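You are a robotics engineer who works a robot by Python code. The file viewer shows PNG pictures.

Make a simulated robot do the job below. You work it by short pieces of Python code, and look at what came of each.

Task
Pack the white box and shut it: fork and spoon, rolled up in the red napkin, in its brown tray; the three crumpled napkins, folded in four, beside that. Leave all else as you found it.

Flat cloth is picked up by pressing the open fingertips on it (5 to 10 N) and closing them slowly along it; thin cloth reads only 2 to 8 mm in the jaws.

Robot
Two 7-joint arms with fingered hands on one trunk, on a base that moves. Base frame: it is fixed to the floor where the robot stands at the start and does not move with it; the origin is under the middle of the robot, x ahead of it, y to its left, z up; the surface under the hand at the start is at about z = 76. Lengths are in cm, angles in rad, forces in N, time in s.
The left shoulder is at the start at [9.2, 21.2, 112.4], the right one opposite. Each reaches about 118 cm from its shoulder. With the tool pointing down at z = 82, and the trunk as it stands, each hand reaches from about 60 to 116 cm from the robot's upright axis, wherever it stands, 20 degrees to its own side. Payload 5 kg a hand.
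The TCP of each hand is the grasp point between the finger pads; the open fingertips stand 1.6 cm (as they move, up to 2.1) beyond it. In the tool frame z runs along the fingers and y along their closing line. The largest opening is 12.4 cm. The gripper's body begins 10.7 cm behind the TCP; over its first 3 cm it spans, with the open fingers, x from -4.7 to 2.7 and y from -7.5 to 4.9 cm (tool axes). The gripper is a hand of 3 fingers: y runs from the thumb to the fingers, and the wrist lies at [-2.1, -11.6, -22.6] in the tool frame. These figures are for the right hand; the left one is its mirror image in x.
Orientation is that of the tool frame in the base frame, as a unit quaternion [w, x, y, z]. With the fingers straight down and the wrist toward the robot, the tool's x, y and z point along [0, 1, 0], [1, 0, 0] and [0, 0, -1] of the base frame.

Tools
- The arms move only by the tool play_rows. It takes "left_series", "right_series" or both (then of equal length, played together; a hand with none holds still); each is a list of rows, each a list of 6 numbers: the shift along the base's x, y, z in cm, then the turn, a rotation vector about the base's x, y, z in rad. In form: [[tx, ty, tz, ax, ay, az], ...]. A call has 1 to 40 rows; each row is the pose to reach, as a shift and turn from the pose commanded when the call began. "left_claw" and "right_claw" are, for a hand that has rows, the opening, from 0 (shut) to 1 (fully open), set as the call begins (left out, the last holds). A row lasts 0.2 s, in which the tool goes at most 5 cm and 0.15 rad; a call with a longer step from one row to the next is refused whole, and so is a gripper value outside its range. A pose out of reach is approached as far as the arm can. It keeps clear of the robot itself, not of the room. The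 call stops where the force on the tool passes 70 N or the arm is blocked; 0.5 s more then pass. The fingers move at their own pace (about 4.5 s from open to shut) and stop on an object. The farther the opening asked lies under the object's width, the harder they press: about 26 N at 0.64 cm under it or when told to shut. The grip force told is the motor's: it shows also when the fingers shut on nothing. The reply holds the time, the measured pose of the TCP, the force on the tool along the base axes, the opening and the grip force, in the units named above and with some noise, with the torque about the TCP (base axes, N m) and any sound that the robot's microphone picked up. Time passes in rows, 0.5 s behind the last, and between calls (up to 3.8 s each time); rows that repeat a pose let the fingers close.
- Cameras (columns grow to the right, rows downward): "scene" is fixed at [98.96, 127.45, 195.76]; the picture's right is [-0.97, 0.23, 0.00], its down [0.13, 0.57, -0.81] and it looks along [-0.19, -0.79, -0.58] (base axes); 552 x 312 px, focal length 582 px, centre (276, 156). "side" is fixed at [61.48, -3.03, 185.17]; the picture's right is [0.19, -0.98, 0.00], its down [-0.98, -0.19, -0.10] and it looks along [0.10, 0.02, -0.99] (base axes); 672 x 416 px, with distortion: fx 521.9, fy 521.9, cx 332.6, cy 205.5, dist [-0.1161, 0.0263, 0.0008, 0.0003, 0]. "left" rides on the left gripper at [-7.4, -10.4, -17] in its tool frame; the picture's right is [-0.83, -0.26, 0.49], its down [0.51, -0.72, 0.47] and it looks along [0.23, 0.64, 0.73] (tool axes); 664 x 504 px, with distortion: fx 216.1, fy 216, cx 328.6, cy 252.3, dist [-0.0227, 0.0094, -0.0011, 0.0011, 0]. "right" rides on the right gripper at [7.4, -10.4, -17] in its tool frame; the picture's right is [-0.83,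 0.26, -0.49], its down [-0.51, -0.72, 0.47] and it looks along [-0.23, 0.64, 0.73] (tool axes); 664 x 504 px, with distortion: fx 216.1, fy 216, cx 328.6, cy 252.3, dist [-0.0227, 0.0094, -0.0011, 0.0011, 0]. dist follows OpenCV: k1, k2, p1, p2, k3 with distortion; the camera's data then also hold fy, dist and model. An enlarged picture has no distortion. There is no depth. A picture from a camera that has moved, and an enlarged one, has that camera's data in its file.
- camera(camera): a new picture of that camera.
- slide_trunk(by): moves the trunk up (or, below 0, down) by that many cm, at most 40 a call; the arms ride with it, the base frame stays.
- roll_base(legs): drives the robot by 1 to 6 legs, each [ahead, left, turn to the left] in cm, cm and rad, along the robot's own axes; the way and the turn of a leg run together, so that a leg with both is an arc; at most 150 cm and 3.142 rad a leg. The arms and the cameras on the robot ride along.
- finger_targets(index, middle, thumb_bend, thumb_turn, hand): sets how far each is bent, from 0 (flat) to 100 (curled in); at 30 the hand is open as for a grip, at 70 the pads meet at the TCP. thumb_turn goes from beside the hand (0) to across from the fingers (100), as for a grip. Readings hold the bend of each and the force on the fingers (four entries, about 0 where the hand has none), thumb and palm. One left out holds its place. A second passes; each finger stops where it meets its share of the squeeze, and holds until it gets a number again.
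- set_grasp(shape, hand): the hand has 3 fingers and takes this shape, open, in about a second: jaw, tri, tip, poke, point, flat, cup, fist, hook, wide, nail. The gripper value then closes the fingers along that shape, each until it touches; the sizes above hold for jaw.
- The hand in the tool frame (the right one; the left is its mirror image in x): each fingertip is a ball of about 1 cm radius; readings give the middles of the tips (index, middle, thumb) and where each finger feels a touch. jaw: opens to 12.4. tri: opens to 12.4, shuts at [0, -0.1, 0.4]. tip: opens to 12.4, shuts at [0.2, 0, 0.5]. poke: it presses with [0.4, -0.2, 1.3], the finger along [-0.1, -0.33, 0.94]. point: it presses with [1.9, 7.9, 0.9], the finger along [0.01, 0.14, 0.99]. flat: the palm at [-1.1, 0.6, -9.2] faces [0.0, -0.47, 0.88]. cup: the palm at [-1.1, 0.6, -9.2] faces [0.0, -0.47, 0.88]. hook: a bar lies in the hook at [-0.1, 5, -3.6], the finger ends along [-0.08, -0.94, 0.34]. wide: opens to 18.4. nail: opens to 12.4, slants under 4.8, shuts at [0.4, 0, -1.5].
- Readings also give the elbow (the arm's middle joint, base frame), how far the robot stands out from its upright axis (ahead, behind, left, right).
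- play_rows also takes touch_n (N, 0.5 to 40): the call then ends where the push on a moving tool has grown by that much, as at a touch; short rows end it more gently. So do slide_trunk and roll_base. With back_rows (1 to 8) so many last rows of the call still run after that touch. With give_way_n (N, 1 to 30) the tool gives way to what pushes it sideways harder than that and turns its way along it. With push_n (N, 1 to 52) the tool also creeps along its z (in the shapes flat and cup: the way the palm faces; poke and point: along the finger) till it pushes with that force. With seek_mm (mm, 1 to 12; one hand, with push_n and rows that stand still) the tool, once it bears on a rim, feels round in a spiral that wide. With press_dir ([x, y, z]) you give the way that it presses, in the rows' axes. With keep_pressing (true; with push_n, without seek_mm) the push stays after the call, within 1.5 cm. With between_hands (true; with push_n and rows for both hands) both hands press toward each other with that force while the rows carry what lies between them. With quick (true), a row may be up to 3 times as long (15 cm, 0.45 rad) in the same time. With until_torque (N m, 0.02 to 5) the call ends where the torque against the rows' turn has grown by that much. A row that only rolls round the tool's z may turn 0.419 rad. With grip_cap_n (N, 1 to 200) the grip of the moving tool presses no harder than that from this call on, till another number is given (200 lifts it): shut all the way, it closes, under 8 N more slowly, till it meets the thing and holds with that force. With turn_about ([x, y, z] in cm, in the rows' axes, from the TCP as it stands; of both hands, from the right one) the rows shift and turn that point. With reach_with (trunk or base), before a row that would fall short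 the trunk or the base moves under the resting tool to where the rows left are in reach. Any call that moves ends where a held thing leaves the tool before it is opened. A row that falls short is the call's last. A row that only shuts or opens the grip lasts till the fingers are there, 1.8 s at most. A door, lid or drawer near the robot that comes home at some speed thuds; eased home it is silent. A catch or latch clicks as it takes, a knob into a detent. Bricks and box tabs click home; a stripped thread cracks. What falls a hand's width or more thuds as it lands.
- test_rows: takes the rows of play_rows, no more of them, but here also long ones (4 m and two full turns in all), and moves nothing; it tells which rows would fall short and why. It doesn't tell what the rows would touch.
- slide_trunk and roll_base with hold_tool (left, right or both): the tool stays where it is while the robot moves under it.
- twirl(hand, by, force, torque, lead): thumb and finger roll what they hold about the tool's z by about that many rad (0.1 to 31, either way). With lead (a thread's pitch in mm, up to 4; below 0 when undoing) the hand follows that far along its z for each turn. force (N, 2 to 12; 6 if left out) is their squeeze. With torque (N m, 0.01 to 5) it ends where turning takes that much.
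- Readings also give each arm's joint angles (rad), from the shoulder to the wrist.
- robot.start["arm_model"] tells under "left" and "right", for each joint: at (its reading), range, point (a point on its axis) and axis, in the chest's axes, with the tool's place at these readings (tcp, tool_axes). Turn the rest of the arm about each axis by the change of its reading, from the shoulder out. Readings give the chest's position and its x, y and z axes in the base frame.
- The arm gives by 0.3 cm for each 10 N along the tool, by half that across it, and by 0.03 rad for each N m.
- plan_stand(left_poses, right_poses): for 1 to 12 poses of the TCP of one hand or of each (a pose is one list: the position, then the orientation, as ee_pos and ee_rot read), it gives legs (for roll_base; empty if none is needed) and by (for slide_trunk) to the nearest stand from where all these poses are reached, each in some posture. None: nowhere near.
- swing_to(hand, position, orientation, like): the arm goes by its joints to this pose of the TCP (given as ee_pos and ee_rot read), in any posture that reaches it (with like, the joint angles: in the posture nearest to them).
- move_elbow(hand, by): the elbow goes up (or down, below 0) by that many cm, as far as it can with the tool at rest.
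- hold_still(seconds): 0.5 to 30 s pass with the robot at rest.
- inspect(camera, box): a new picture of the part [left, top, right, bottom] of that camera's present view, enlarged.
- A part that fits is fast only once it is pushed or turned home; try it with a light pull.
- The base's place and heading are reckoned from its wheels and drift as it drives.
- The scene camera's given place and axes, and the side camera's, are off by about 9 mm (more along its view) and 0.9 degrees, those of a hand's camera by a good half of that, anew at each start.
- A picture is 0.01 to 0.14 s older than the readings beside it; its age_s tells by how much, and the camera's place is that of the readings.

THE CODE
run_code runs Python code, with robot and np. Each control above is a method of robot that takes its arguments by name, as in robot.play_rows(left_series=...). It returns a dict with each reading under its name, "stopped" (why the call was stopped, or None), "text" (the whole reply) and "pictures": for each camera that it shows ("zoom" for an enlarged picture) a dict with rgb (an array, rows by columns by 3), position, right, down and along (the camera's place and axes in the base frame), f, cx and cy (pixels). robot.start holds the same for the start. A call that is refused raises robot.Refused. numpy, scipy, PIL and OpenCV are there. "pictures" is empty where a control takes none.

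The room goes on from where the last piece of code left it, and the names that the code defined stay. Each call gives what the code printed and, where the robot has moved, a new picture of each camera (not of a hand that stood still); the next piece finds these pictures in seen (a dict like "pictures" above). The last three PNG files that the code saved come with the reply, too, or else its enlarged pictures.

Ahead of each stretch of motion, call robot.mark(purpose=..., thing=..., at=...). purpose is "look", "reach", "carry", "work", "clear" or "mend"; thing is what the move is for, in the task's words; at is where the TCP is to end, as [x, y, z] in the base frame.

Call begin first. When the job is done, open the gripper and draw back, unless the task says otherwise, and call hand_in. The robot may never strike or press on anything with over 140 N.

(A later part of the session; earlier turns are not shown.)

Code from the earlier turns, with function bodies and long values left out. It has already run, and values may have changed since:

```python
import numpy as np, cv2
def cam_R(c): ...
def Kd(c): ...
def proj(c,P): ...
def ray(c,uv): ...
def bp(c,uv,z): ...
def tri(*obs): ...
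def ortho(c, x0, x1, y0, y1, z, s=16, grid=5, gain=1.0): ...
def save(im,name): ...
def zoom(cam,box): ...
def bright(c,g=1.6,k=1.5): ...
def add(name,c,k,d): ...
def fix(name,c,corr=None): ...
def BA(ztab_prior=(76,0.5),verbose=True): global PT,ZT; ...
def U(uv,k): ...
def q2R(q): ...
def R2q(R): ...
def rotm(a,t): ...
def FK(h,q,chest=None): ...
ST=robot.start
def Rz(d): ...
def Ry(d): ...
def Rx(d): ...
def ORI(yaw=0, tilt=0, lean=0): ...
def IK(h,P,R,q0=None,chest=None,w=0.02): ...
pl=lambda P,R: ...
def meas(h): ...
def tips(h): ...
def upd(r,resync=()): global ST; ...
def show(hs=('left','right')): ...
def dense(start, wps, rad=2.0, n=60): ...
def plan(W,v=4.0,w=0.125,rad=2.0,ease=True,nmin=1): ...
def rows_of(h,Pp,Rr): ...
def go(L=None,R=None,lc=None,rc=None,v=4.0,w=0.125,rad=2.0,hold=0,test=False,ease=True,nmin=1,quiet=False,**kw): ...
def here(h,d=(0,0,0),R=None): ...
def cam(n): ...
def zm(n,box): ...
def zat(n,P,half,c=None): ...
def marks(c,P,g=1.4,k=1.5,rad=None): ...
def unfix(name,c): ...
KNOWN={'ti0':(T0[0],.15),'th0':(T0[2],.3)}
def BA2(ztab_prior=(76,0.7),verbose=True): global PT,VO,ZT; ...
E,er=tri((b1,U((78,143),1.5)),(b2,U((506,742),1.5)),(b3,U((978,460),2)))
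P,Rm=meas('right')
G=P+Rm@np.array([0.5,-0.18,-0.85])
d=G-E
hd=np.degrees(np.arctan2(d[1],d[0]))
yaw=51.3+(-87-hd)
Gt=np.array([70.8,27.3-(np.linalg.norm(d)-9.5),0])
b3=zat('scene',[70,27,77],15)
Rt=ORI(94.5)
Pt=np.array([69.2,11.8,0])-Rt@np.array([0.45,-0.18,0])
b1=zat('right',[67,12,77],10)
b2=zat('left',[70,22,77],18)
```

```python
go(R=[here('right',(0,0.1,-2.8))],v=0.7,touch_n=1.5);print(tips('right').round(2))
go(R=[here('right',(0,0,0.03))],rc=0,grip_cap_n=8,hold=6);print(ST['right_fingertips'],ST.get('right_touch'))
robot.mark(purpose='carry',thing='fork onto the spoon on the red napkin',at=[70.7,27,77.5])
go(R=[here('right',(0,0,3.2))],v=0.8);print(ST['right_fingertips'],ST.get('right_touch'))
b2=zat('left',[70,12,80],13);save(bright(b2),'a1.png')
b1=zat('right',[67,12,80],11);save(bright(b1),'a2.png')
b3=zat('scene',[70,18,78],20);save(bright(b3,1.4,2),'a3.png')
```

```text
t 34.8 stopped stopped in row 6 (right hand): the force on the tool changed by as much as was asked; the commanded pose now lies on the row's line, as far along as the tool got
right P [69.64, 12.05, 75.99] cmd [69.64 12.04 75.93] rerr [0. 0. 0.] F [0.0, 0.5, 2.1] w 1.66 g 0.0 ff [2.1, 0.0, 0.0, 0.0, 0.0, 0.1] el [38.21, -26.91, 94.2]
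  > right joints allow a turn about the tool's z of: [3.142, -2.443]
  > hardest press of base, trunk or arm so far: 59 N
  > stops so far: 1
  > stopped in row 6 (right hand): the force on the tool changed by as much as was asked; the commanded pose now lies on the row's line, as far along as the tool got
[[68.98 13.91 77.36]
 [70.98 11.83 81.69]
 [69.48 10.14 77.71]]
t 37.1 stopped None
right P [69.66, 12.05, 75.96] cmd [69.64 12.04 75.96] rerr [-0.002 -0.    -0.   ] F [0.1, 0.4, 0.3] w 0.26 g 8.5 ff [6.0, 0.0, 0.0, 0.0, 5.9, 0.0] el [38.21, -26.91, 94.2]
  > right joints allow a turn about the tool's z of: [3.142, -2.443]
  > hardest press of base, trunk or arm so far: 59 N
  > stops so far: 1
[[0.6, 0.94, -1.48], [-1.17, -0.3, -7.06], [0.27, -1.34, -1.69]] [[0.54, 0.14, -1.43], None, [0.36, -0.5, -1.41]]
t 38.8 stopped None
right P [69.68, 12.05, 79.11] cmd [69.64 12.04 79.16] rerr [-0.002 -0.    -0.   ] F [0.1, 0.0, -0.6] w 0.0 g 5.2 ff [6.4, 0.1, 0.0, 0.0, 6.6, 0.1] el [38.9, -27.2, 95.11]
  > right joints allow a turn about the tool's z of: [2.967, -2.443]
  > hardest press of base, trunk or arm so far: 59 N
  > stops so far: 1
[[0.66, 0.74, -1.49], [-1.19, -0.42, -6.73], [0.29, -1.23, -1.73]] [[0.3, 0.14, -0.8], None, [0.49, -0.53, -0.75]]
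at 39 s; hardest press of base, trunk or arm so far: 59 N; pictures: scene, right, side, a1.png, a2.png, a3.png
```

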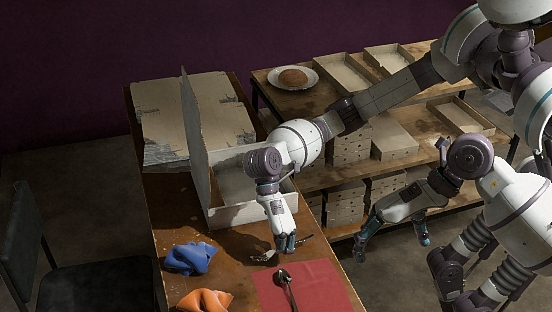

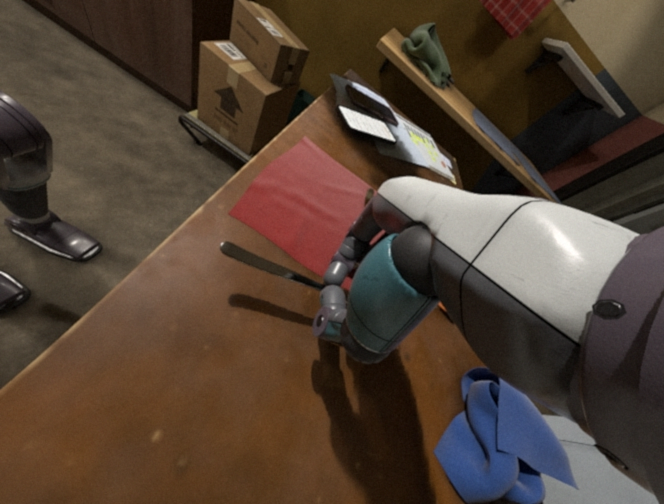

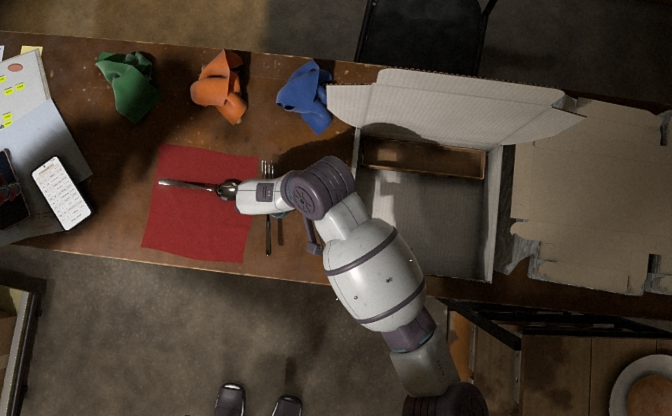

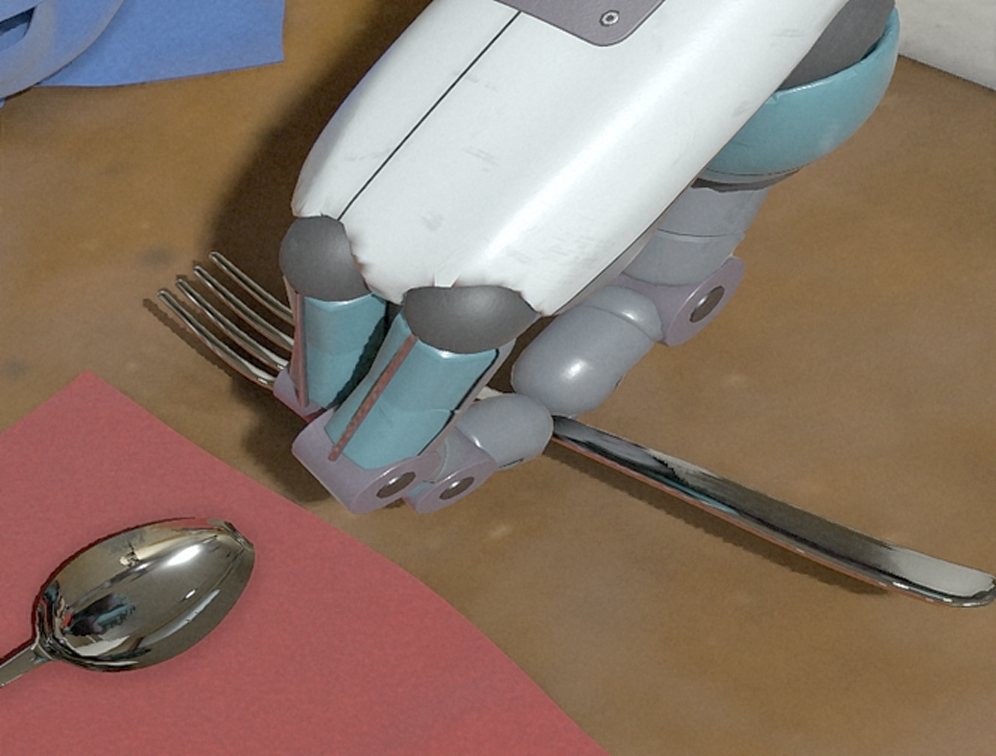

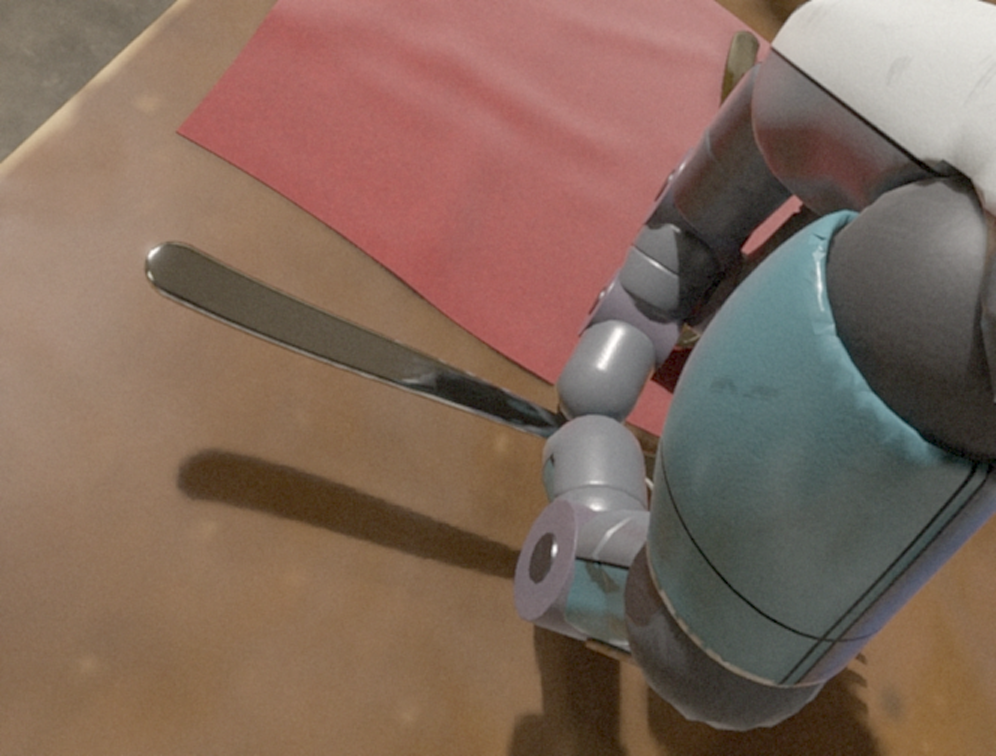

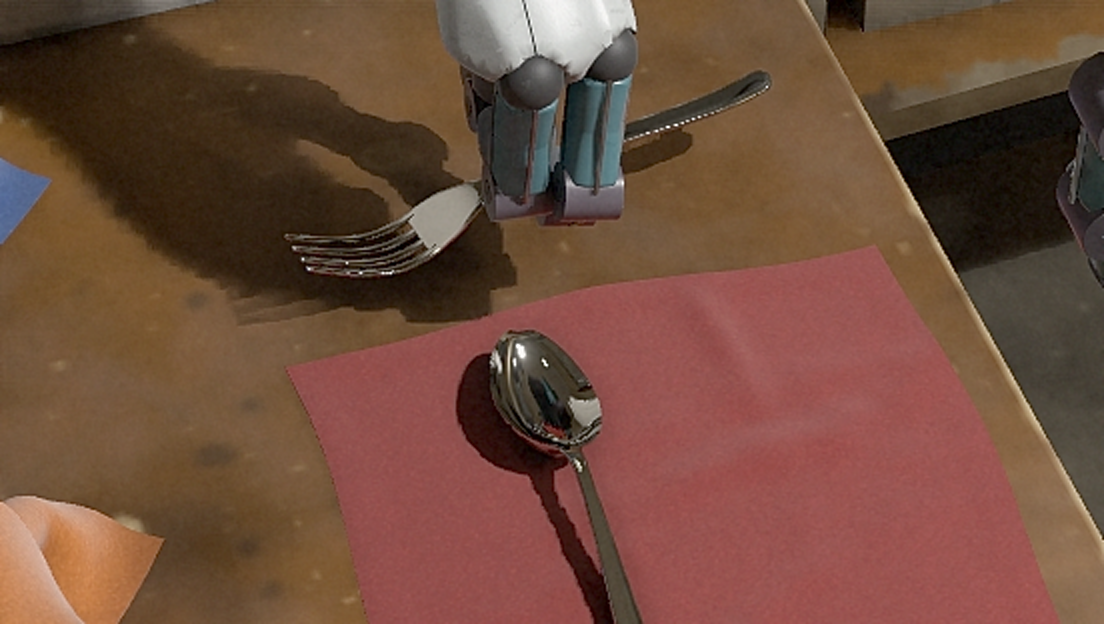

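```python
E,er=tri((b1,U((146,264),1.5)),(b3,U((770,80),2)),(b2,U((1000,588),1.5)));print('end',E,er)
T1,e1=tri((b2,U((162,292),1.5)),(b3,U((306,267),2)));T4,e4=tri((b2,U((214,255),1.5)),(b3,U((286,236),2)));print(T1,T4,e1,e4)
s1=zat('side',[70,27,77],15);save(bright(s1),'a1.png')
s2=zat('left',[70,27,77],15);save(bright(s2),'a2.png')
```

```text
end [59.73  9.67 80.04] [array([-3.1, -1.3]), array([-1.2, -1. ]), array([-3.8,  2.3])]
[78.6  14.94 79.39] [78.97 13.07 79.18] [array([ 1.1, -1.9]), array([0.7, 1. ])] [array([ 1.2, -2.2]), array([0.7, 1.2])]
at 39 s; hardest press of base, trunk or arm so far: 59 N; pictures: a1.png, a2.png
```

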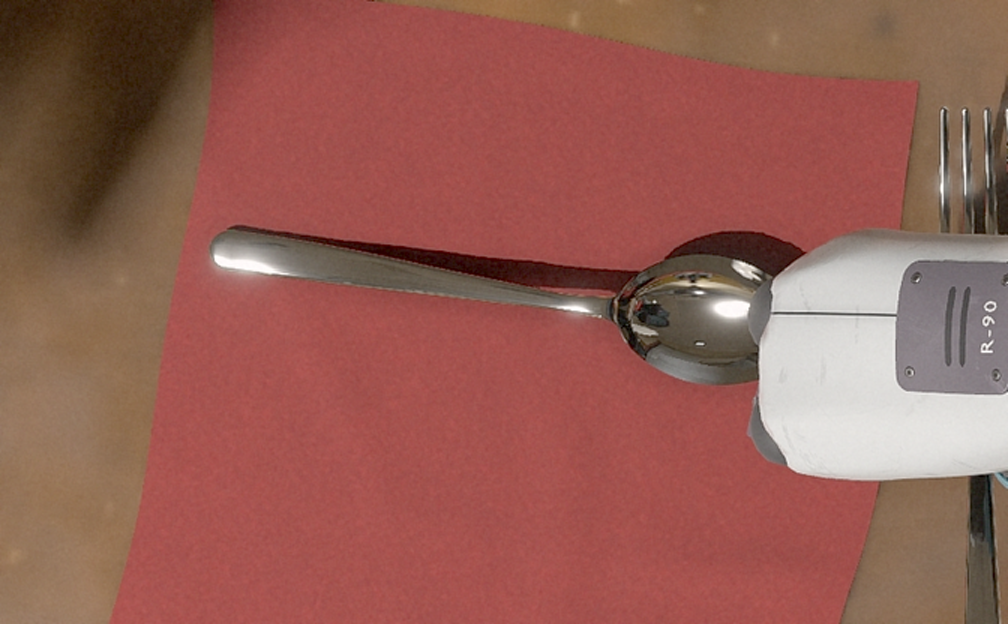

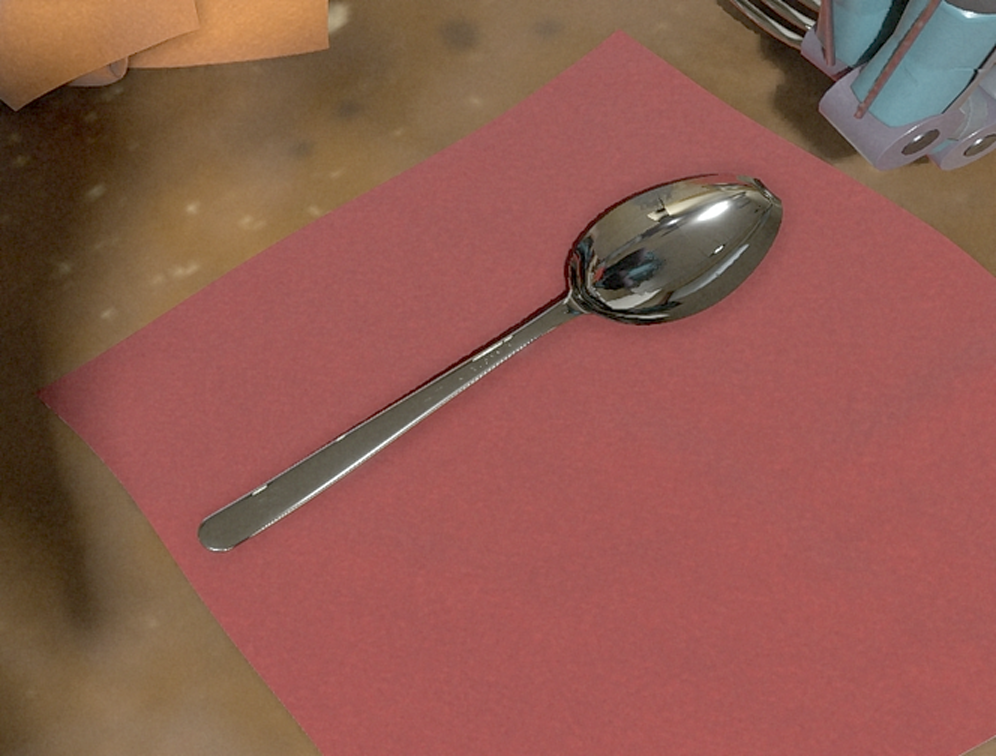

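```python
SE,e=tri((s1,U((209,248),1.5)),(s2,U((203,545),1.5)));SN,e2=tri((s1,U((612,309),1.5)),(s2,U((575,301),1.5)));print(SE,e,SN,e2)
ds=SN-SE;hs=np.degrees(np.arctan2(ds[1],ds[0]))
P,Rm=meas('right');Tm=(T1+T4)/2;df=Tm-E;hf=np.degrees(np.arctan2(df[1],df[0]));print(hs,hf)
side=np.array([np.sin(np.radians(hf)),-np.cos(np.radians(hf)),0])
dR=Rz(hs-hf)@rotm(side,np.radians(9.5));print(dR@df)
Et=SE+np.array([0,0.25,0.55]);Pt=Et+dR@(P-E);Rt=dR@Rm;print(Pt)
go(R=[(P+[0,1,2.2],Rz(-5)@Rm),(Pt+[0,-1,4],Rz(3)@Rt),(Pt+[0,0,1.0],Rt)],v=1.8,w=0.09,rad=1.5)
print(ST['right_fingertips'],ST.get('right_touch'))
b2=zat('left',[70,27,77],15);save(bright(b2),'a1.png')
b1=zat('right',[70,29,78],11);save(bright(b1),'a2.png')
b3=zat('side',[70,27,78],15);save(bright(b3),'a3.png')
```

```text
[70.27 36.93 76.34] [array([0.9, 1.2]), array([-1.3, -0.4])] [70.82 24.05 77.71] [array([-0.2, -0.5]), array([0.7, 0.2])]
-87.55484893335293 12.816611912774194
[  0.82759748 -19.38082833   2.48069562]
[70.82038618 26.95091769 77.66120045]
t 43.6 stopped None
right P [70.86, 27.0, 78.63] cmd [70.82 26.95 78.66] rerr [ 0.002 -0.001  0.007] F [0.2, 0.2, -0.3] w 0.0 g 5.3 ff [6.6, 0.0, 0.0, 0.0, 6.7, 0.0] el [36.19, -5.98, 88.21]
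  > right joints allow a turn about the tool's z of: [0.873, -4.014]
  > hardest press of base, trunk or arm so far: 59 N
  > stops so far: 1
[[0.66, 0.74, -1.49], [-1.19, -0.42, -6.73], [0.29, -1.23, -1.73]] [[0.36, 0.05, -0.78], None, [0.55, -0.55, -0.85]]
at 44 s; hardest press of base, trunk or arm so far: 59 N; pictures: scene, right, side, a1.png, a2.png, a3.png
```

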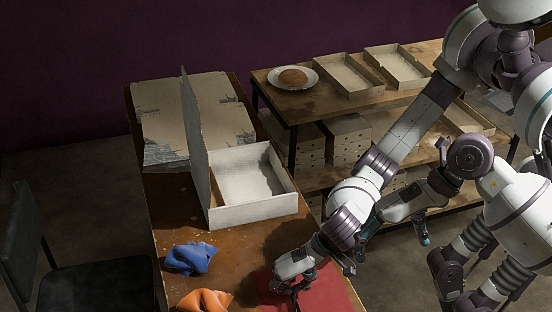

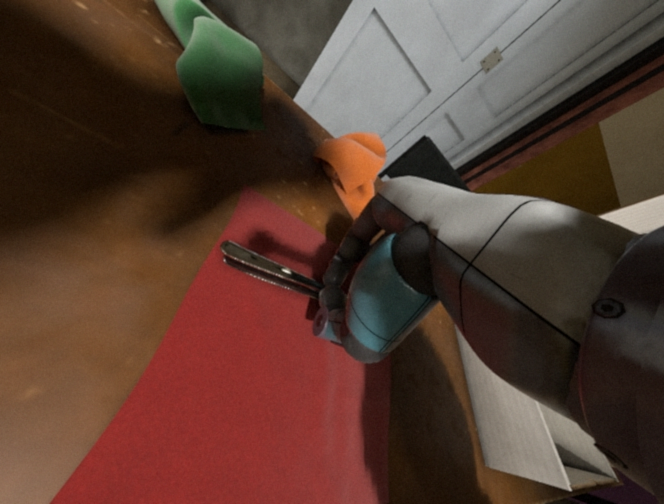

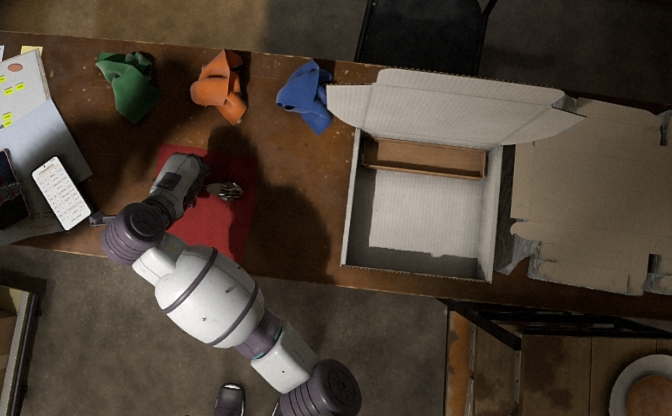

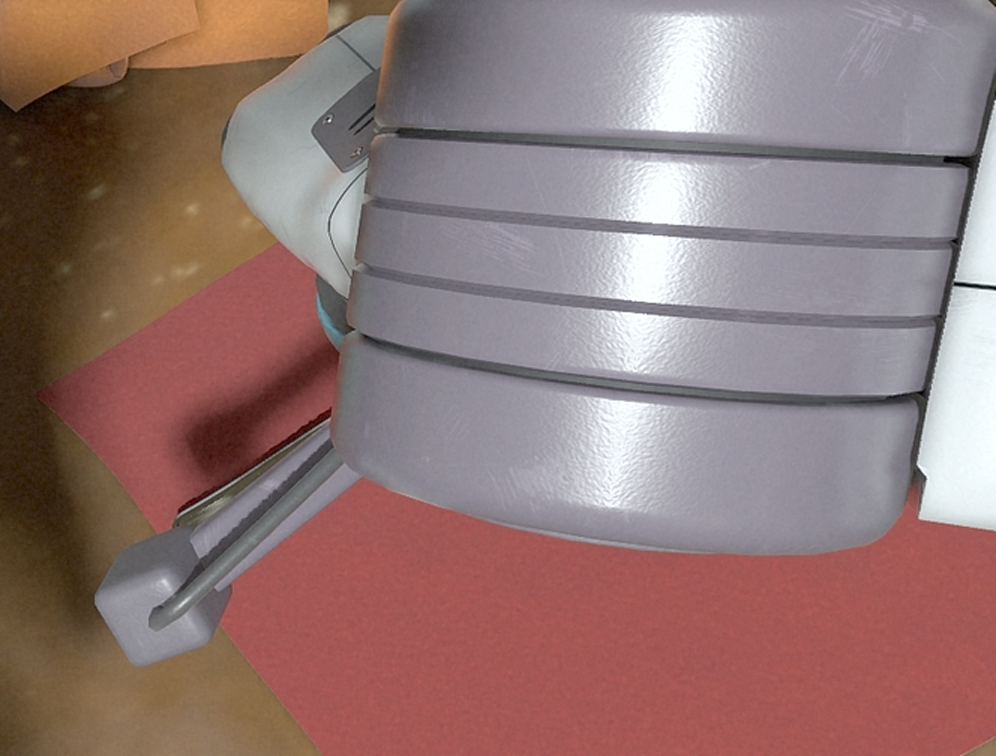

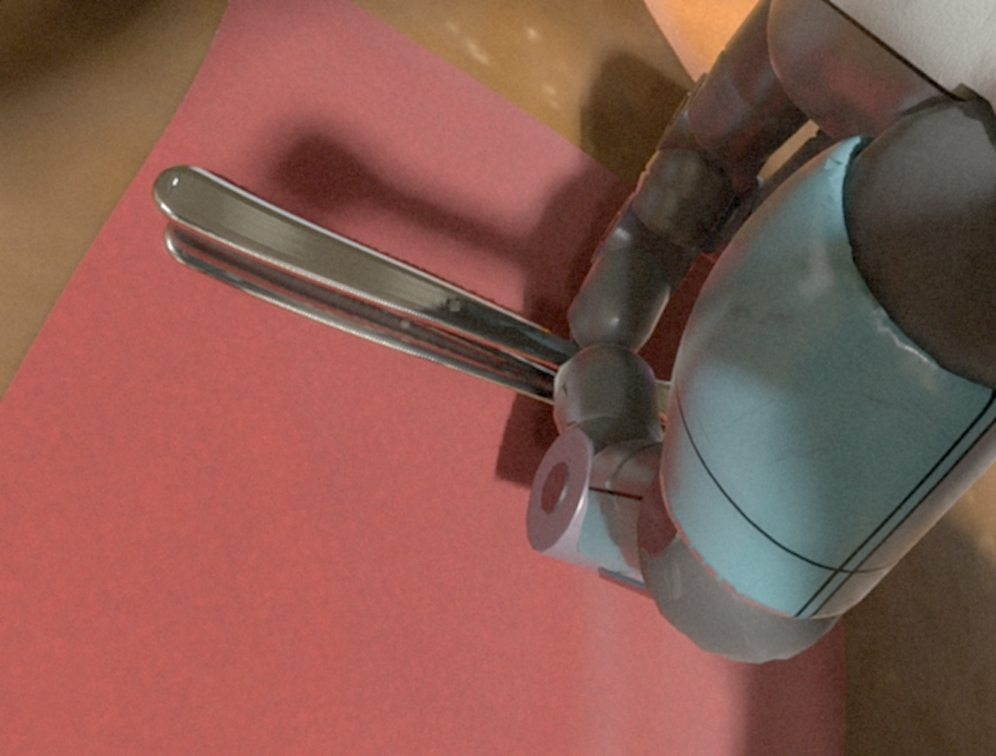

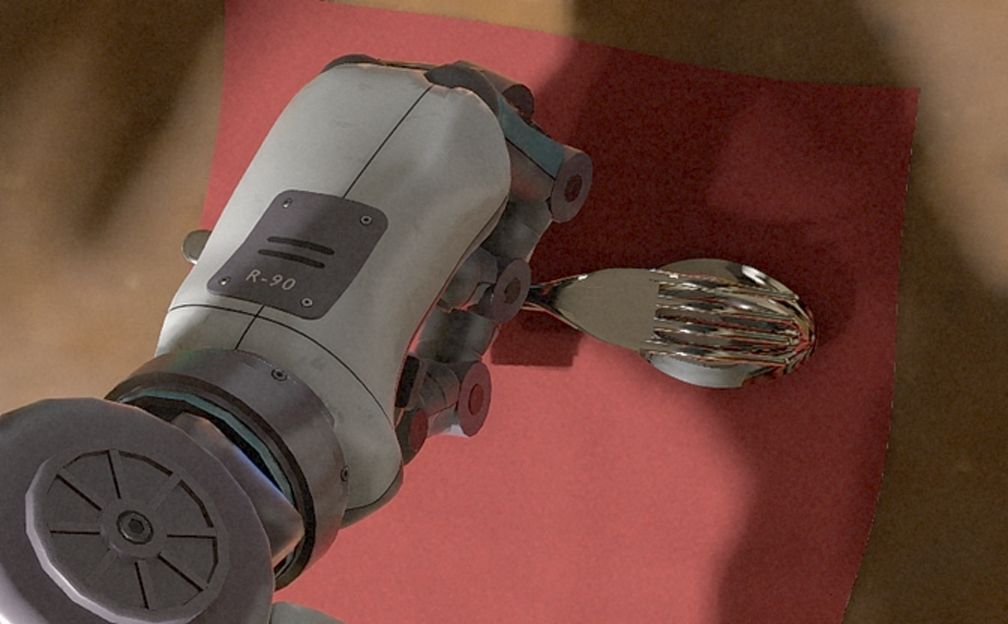

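```python
go(R=[here('right',(0,-0.7,-0.5)),here('right',(0,-0.7,-1.4))],v=0.5,touch_n=1.0,rad=0)
robot.mark(purpose='clear',thing='fork',at=[72,20,86])
go(R=[here('right')],rc=1.7,hold=2,quiet=True)
go(R=[here('right',(0,0,3)),([73,19,85],ORI(3))],v=3)
b2=zat('left',[70,27,77],15);save(bright(b2),'a1.png')
b1=zat('right',[70,27,78],14);save(bright(b1),'a2.png')
b3=zat('scene',[70,25,78],15);save(bright(b3,1.4,2),'a3.png')
```

```text
t 45.4 stopped stopped in row 5 (right hand): the force on the tool changed by as much as was asked; the commanded pose now lies on the row's line, as far along as the tool got
right P [70.9, 26.28, 77.38] cmd [70.89 26.27 77.36] rerr [0. 0. 0.] F [0.4, 0.5, 0.5] w 0.03 g 4.7 ff [6.1, 0.0, 0.1, 0.0, 8.8, 0.0] el [35.7, -6.61, 87.72]
  > right joints allow a turn about the tool's z of: [1.047, -4.014]
  > hardest press of base, trunk or arm so far: 59 N
  > stops so far: 1
  > stopped in row 5 (right hand): the force on the tool changed by as much as was asked; the commanded pose now lies on the row's line, as far along as the tool got
t 48.7 stopped None
right P [72.97, 18.97, 85.01] cmd [73. 19. 85.] rerr [-0.     0.    -0.006] F [0.2, 0.5, -0.1] w 1.79 g 0.0 ff [0.0, 0.0, 0.0, 0.0, 0.1, 0.0] el [37.2, -15.99, 89.5]
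  > right joints allow a turn about the tool's z of: [1.222, -4.014]
  > hardest press of base, trunk or arm so far: 59 N
  > stops so far: 1
at 49 s; hardest press of base, trunk or arm so far: 59 N; pictures: scene, right, side, a1.png, a2.png, a3.png
```

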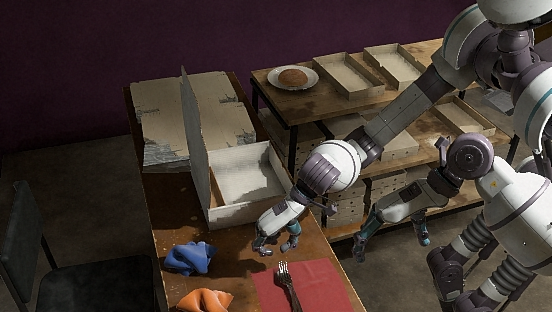

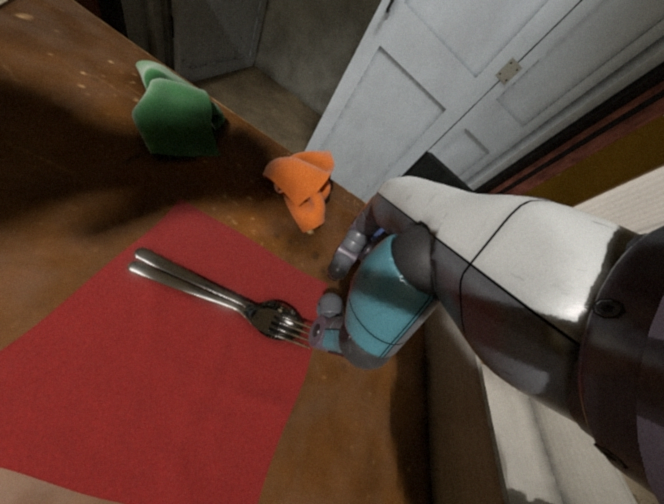

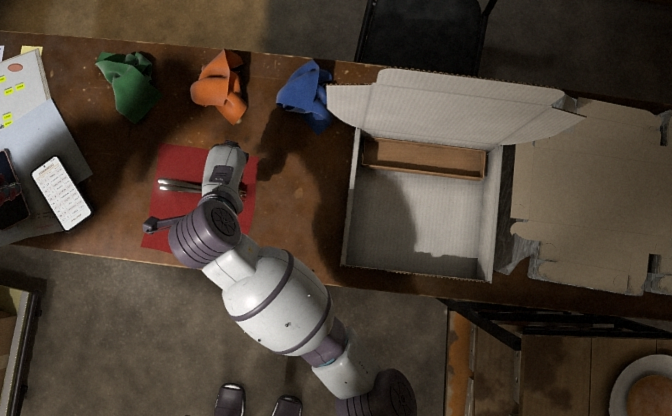

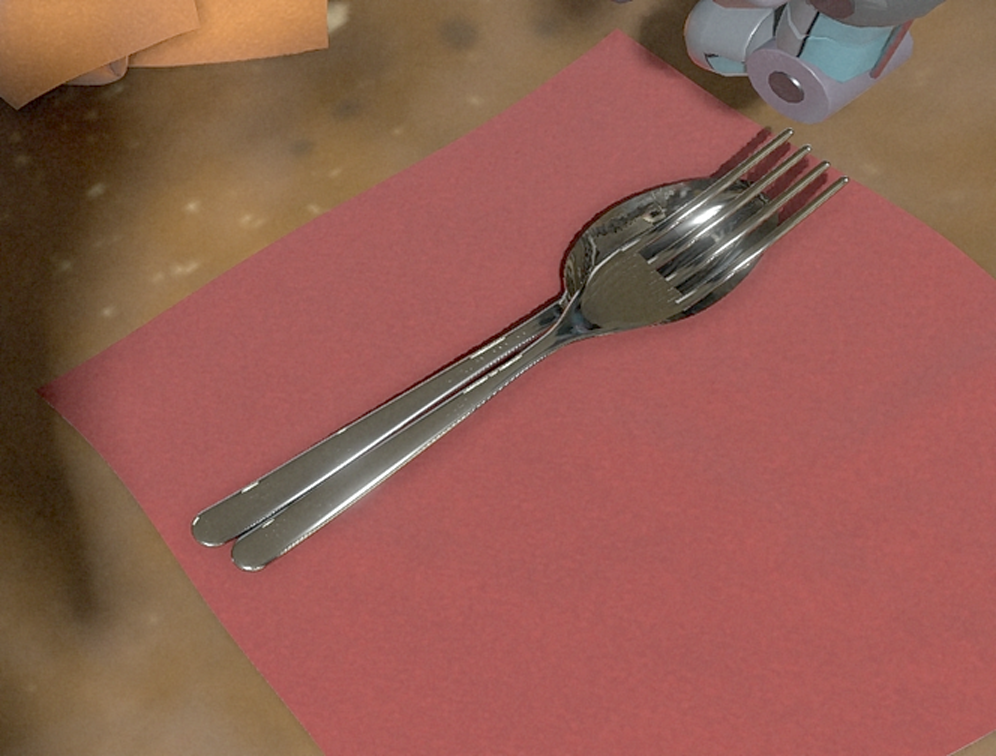

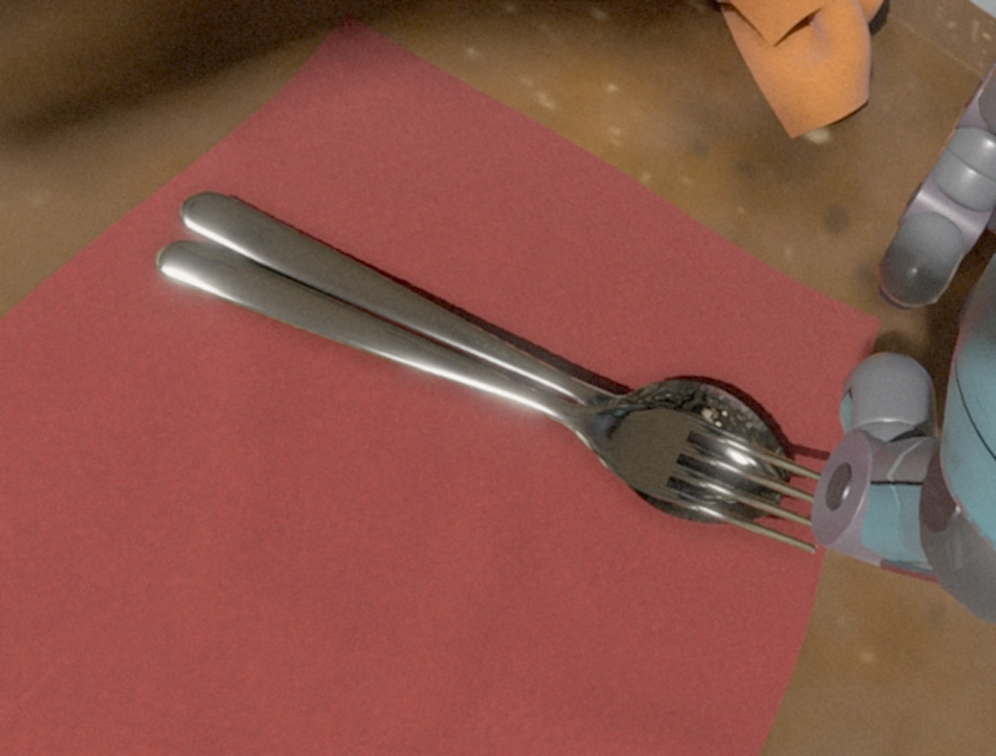

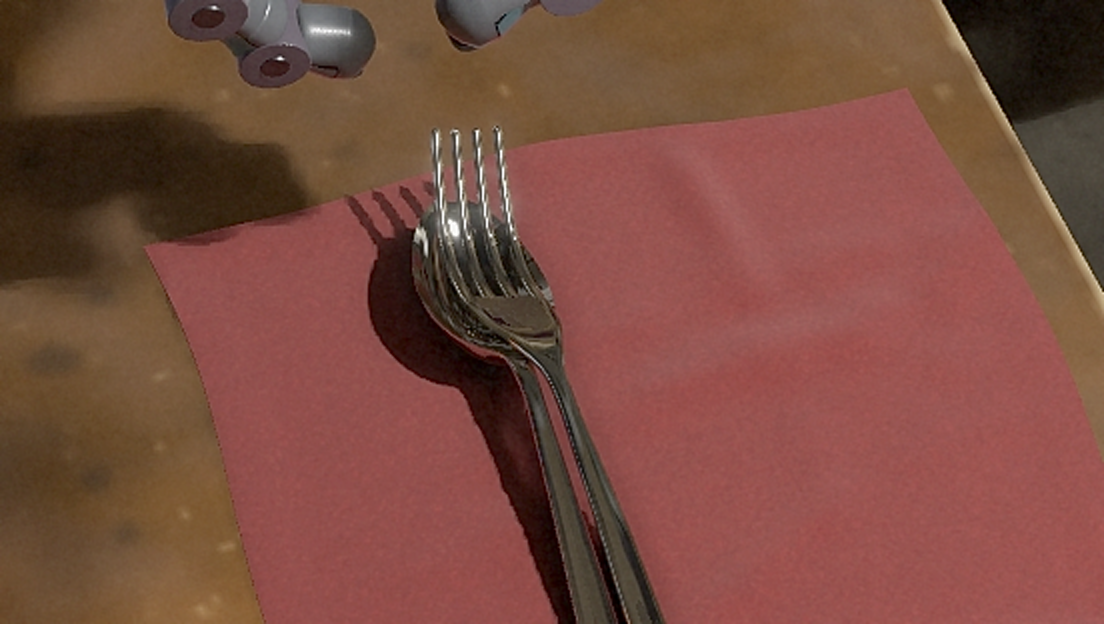

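```python
c=zat('side',[70,27,76],16);print(bp(c,[(0,0)],76.3));save(ortho(c,54,84,12,43,76.3,s=28,grid=2,gain=1.3),'a1.png')
robot.mark(purpose='reach',thing="red napkin's far edge",at=[77.4,19.6,78])
upd(robot.set_grasp(shape='jaw',hand='right'))
L=[([68,42,93],ORI(-7)),([76.6,35.9,81],ORI(-7))];R=[([75.5,19.3,84],ORI(10)),([77.4,19.5,81],ORI(13))]
go(L=L,R=R,test=True)
```

```text
[[76.80693503 45.88715061 76.3       ]]
11 rows: every row is in reach
left fingertips at the last pose, as now bent (base frame): [[83.5, 34.1, 80.8], [83.9, 36.6, 80.7], [69.5, 36.7, 80.9]]
right fingertips at the last pose, as now bent (base frame): [[83.8, 21.9, 80.5], [84.5, 19.6, 80.5], [70.3, 17.9, 80.8]]
at 50 s; hardest press of base, trunk or arm so far: 59 N; pictures: scene, right, side, a1.png
```

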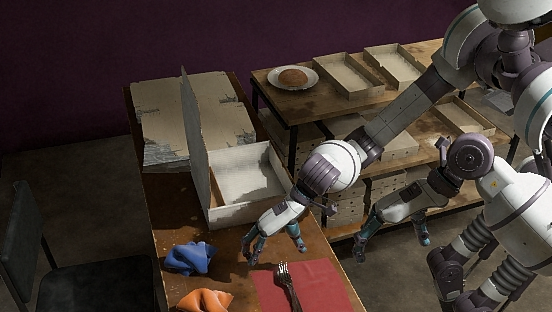

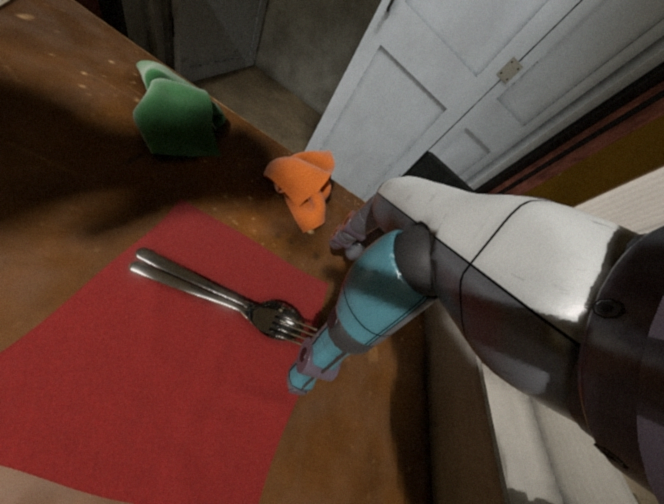

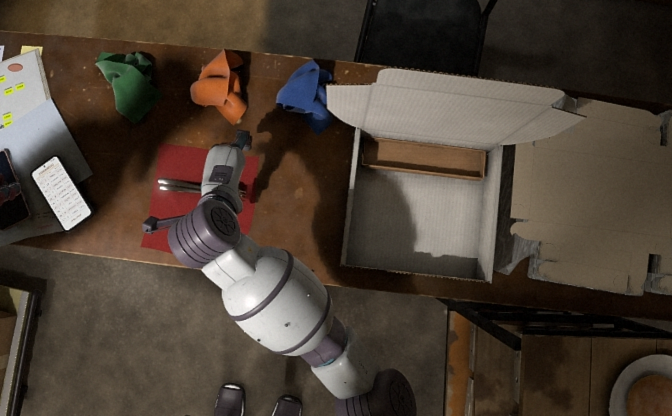

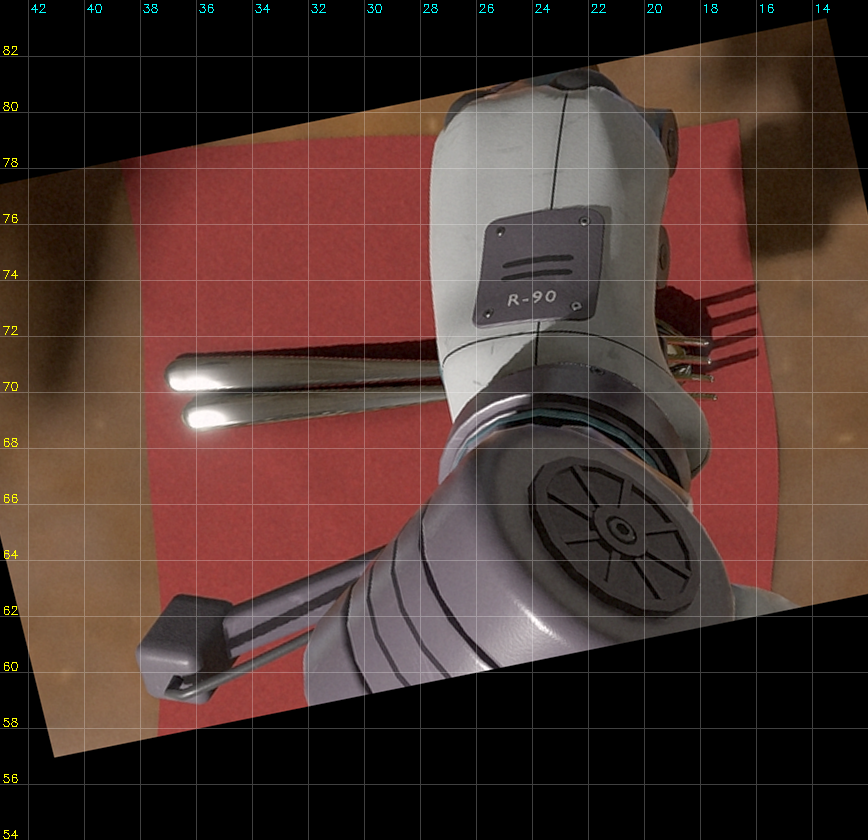

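```python
L=[([70,41,91],ORI(-7)),([76.5,35.9,81],ORI(-7))];R=[([76,19.4,85],ORI(12)),([77.45,19.6,81],ORI(13))]
go(L=L,R=R,lc=3.2,rc=3.2,v=2.8,grip_cap_n=15)
print(tips('left').round(2),tips('right').round(2))
b1=zat('right',[76,22,78],11);save(marks(b1,list(tips('right'))+[PT['rFR'],PT['rFL']]),'a1.png')
b2=zat('left',[76,33,78],11);save(marks(b2,list(tips('left'))+[PT['rFR'],PT['rFL']]),'a2.png')
```

```text
t 53.2 stopped None
left P [76.55, 35.82, 81.13] cmd [76.5 35.9 81. ] rerr [-0.004 -0.001 -0.002] F [0.2, 0.0, -0.1] w 3.14 g 0.0 ff [0.0, 0.0, 0.0, 0.0, 0.0, 0.1] el [28.21, 61.6, 94.0]
right P [77.41, 19.58, 81.04] cmd [77.45 19.6  81.  ] rerr [-0.003  0.002 -0.004] F [0.3, 0.4, 0.0] w 3.14 g 0.0 ff [0.0, 0.1, 0.0, 0.1, 0.0, 0.1] el [38.09, -16.21, 90.3]
  > left joints allow a turn about the tool's z of: [3.491, -1.047]
  > right joints allow a turn about the tool's z of: [0.873, -3.491]
  > hardest press of base, trunk or arm so far: 59 N
  > stops so far: 1
[[78.86 34.65 80.62]
 [79.32 37.14 80.61]
 [74.06 36.24 80.79]] [[79.59 20.92 80.59]
 [80.31 18.71 80.55]
 [74.82 18.96 80.73]]
at 53 s; hardest press of base, trunk or arm so far: 59 N; pictures: scene, right, left, side, a1.png, a2.png
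```

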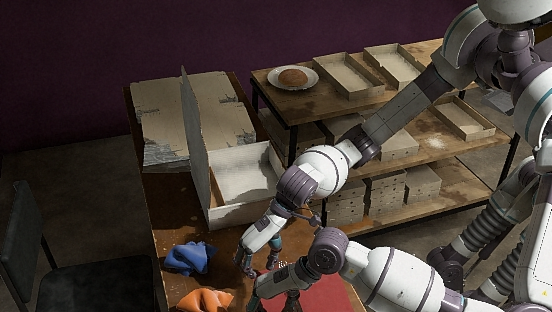

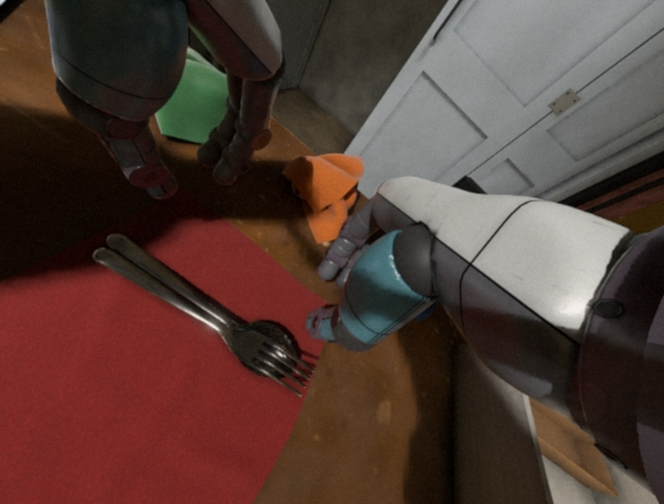

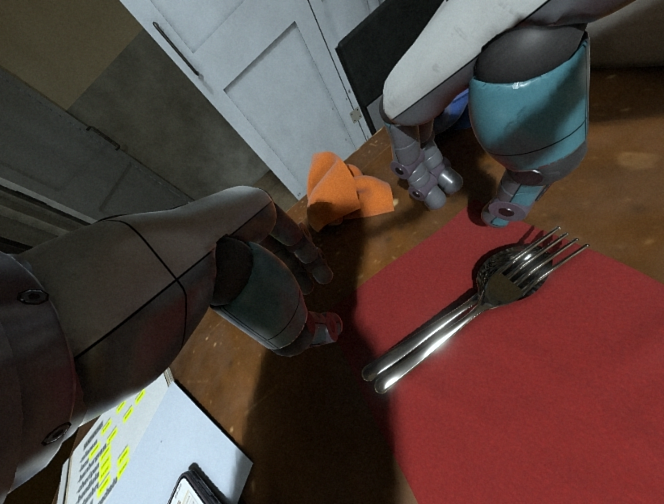

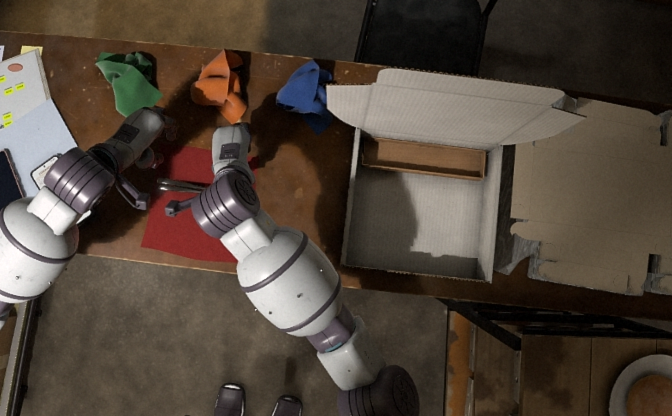

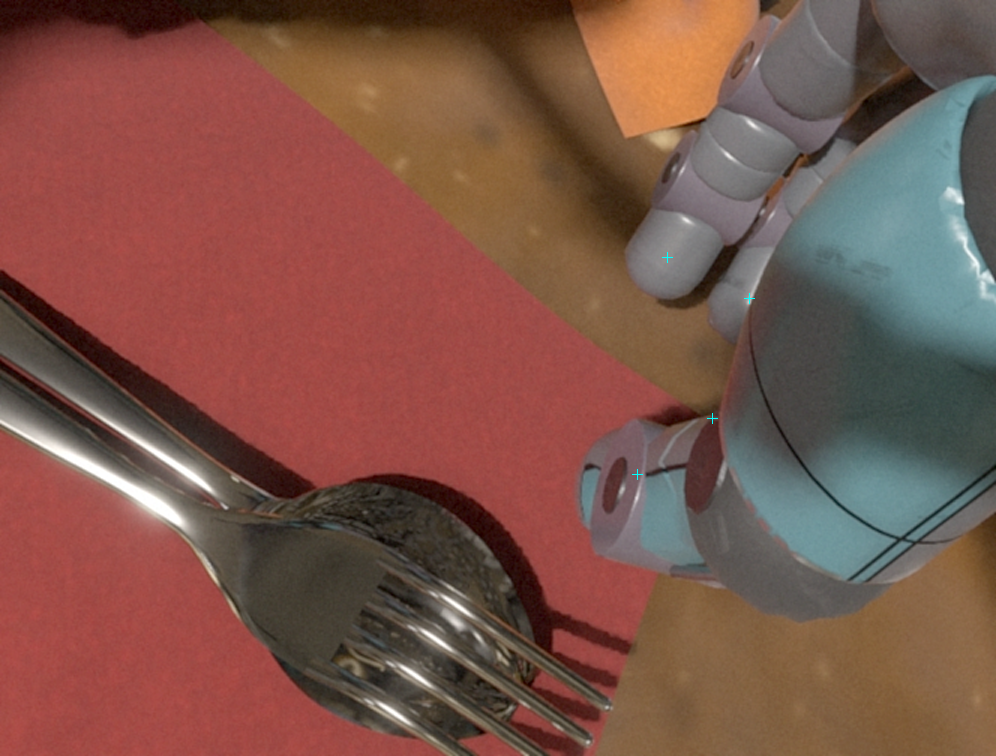

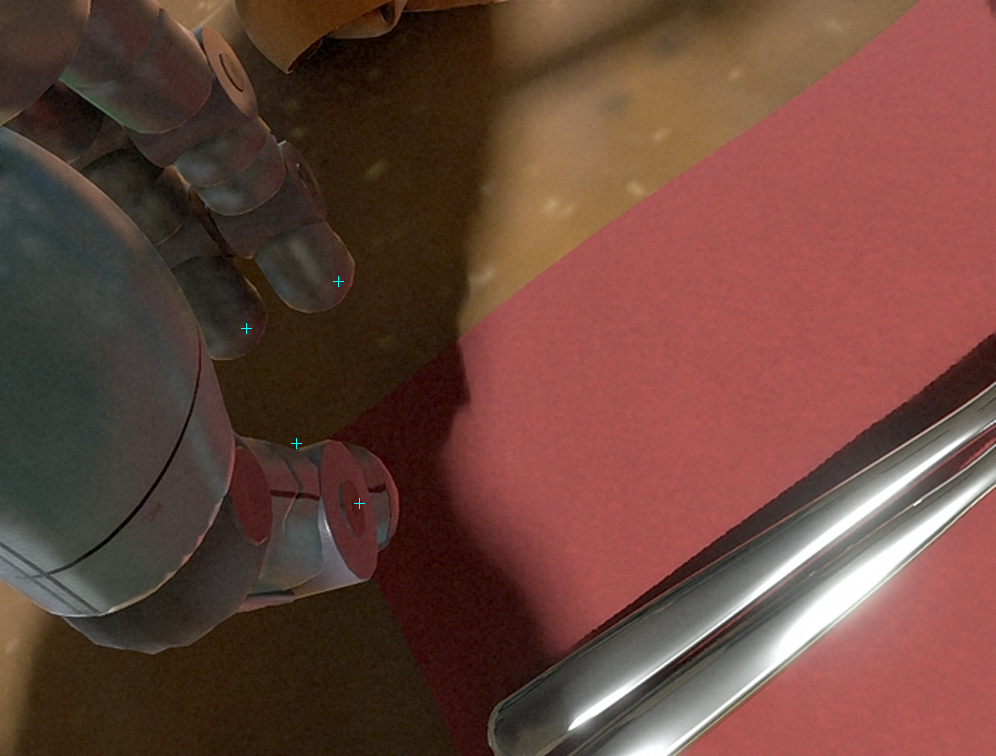

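```python
add('left',unfix('left',b2),1.5,dict(li0=(312,268)))
add('right',unfix('right',b1),1.5,dict(ri0=(668,257),otip=(625,137)))
KNOWN['li0']=(tips('left')[0],.15);KNOWN['ri0']=(tips('right')[0],.15)
d1=zoom('left',[280,120,640,420]);save(bright(d1,1.6),'a1.png')
d2=zoom('right',[60,60,400,400]);save(bright(d2,1.8),'a2.png')
```

```text
at 53 s; hardest press of base, trunk or arm so far: 59 N; pictures: a1.png, a2.png
```

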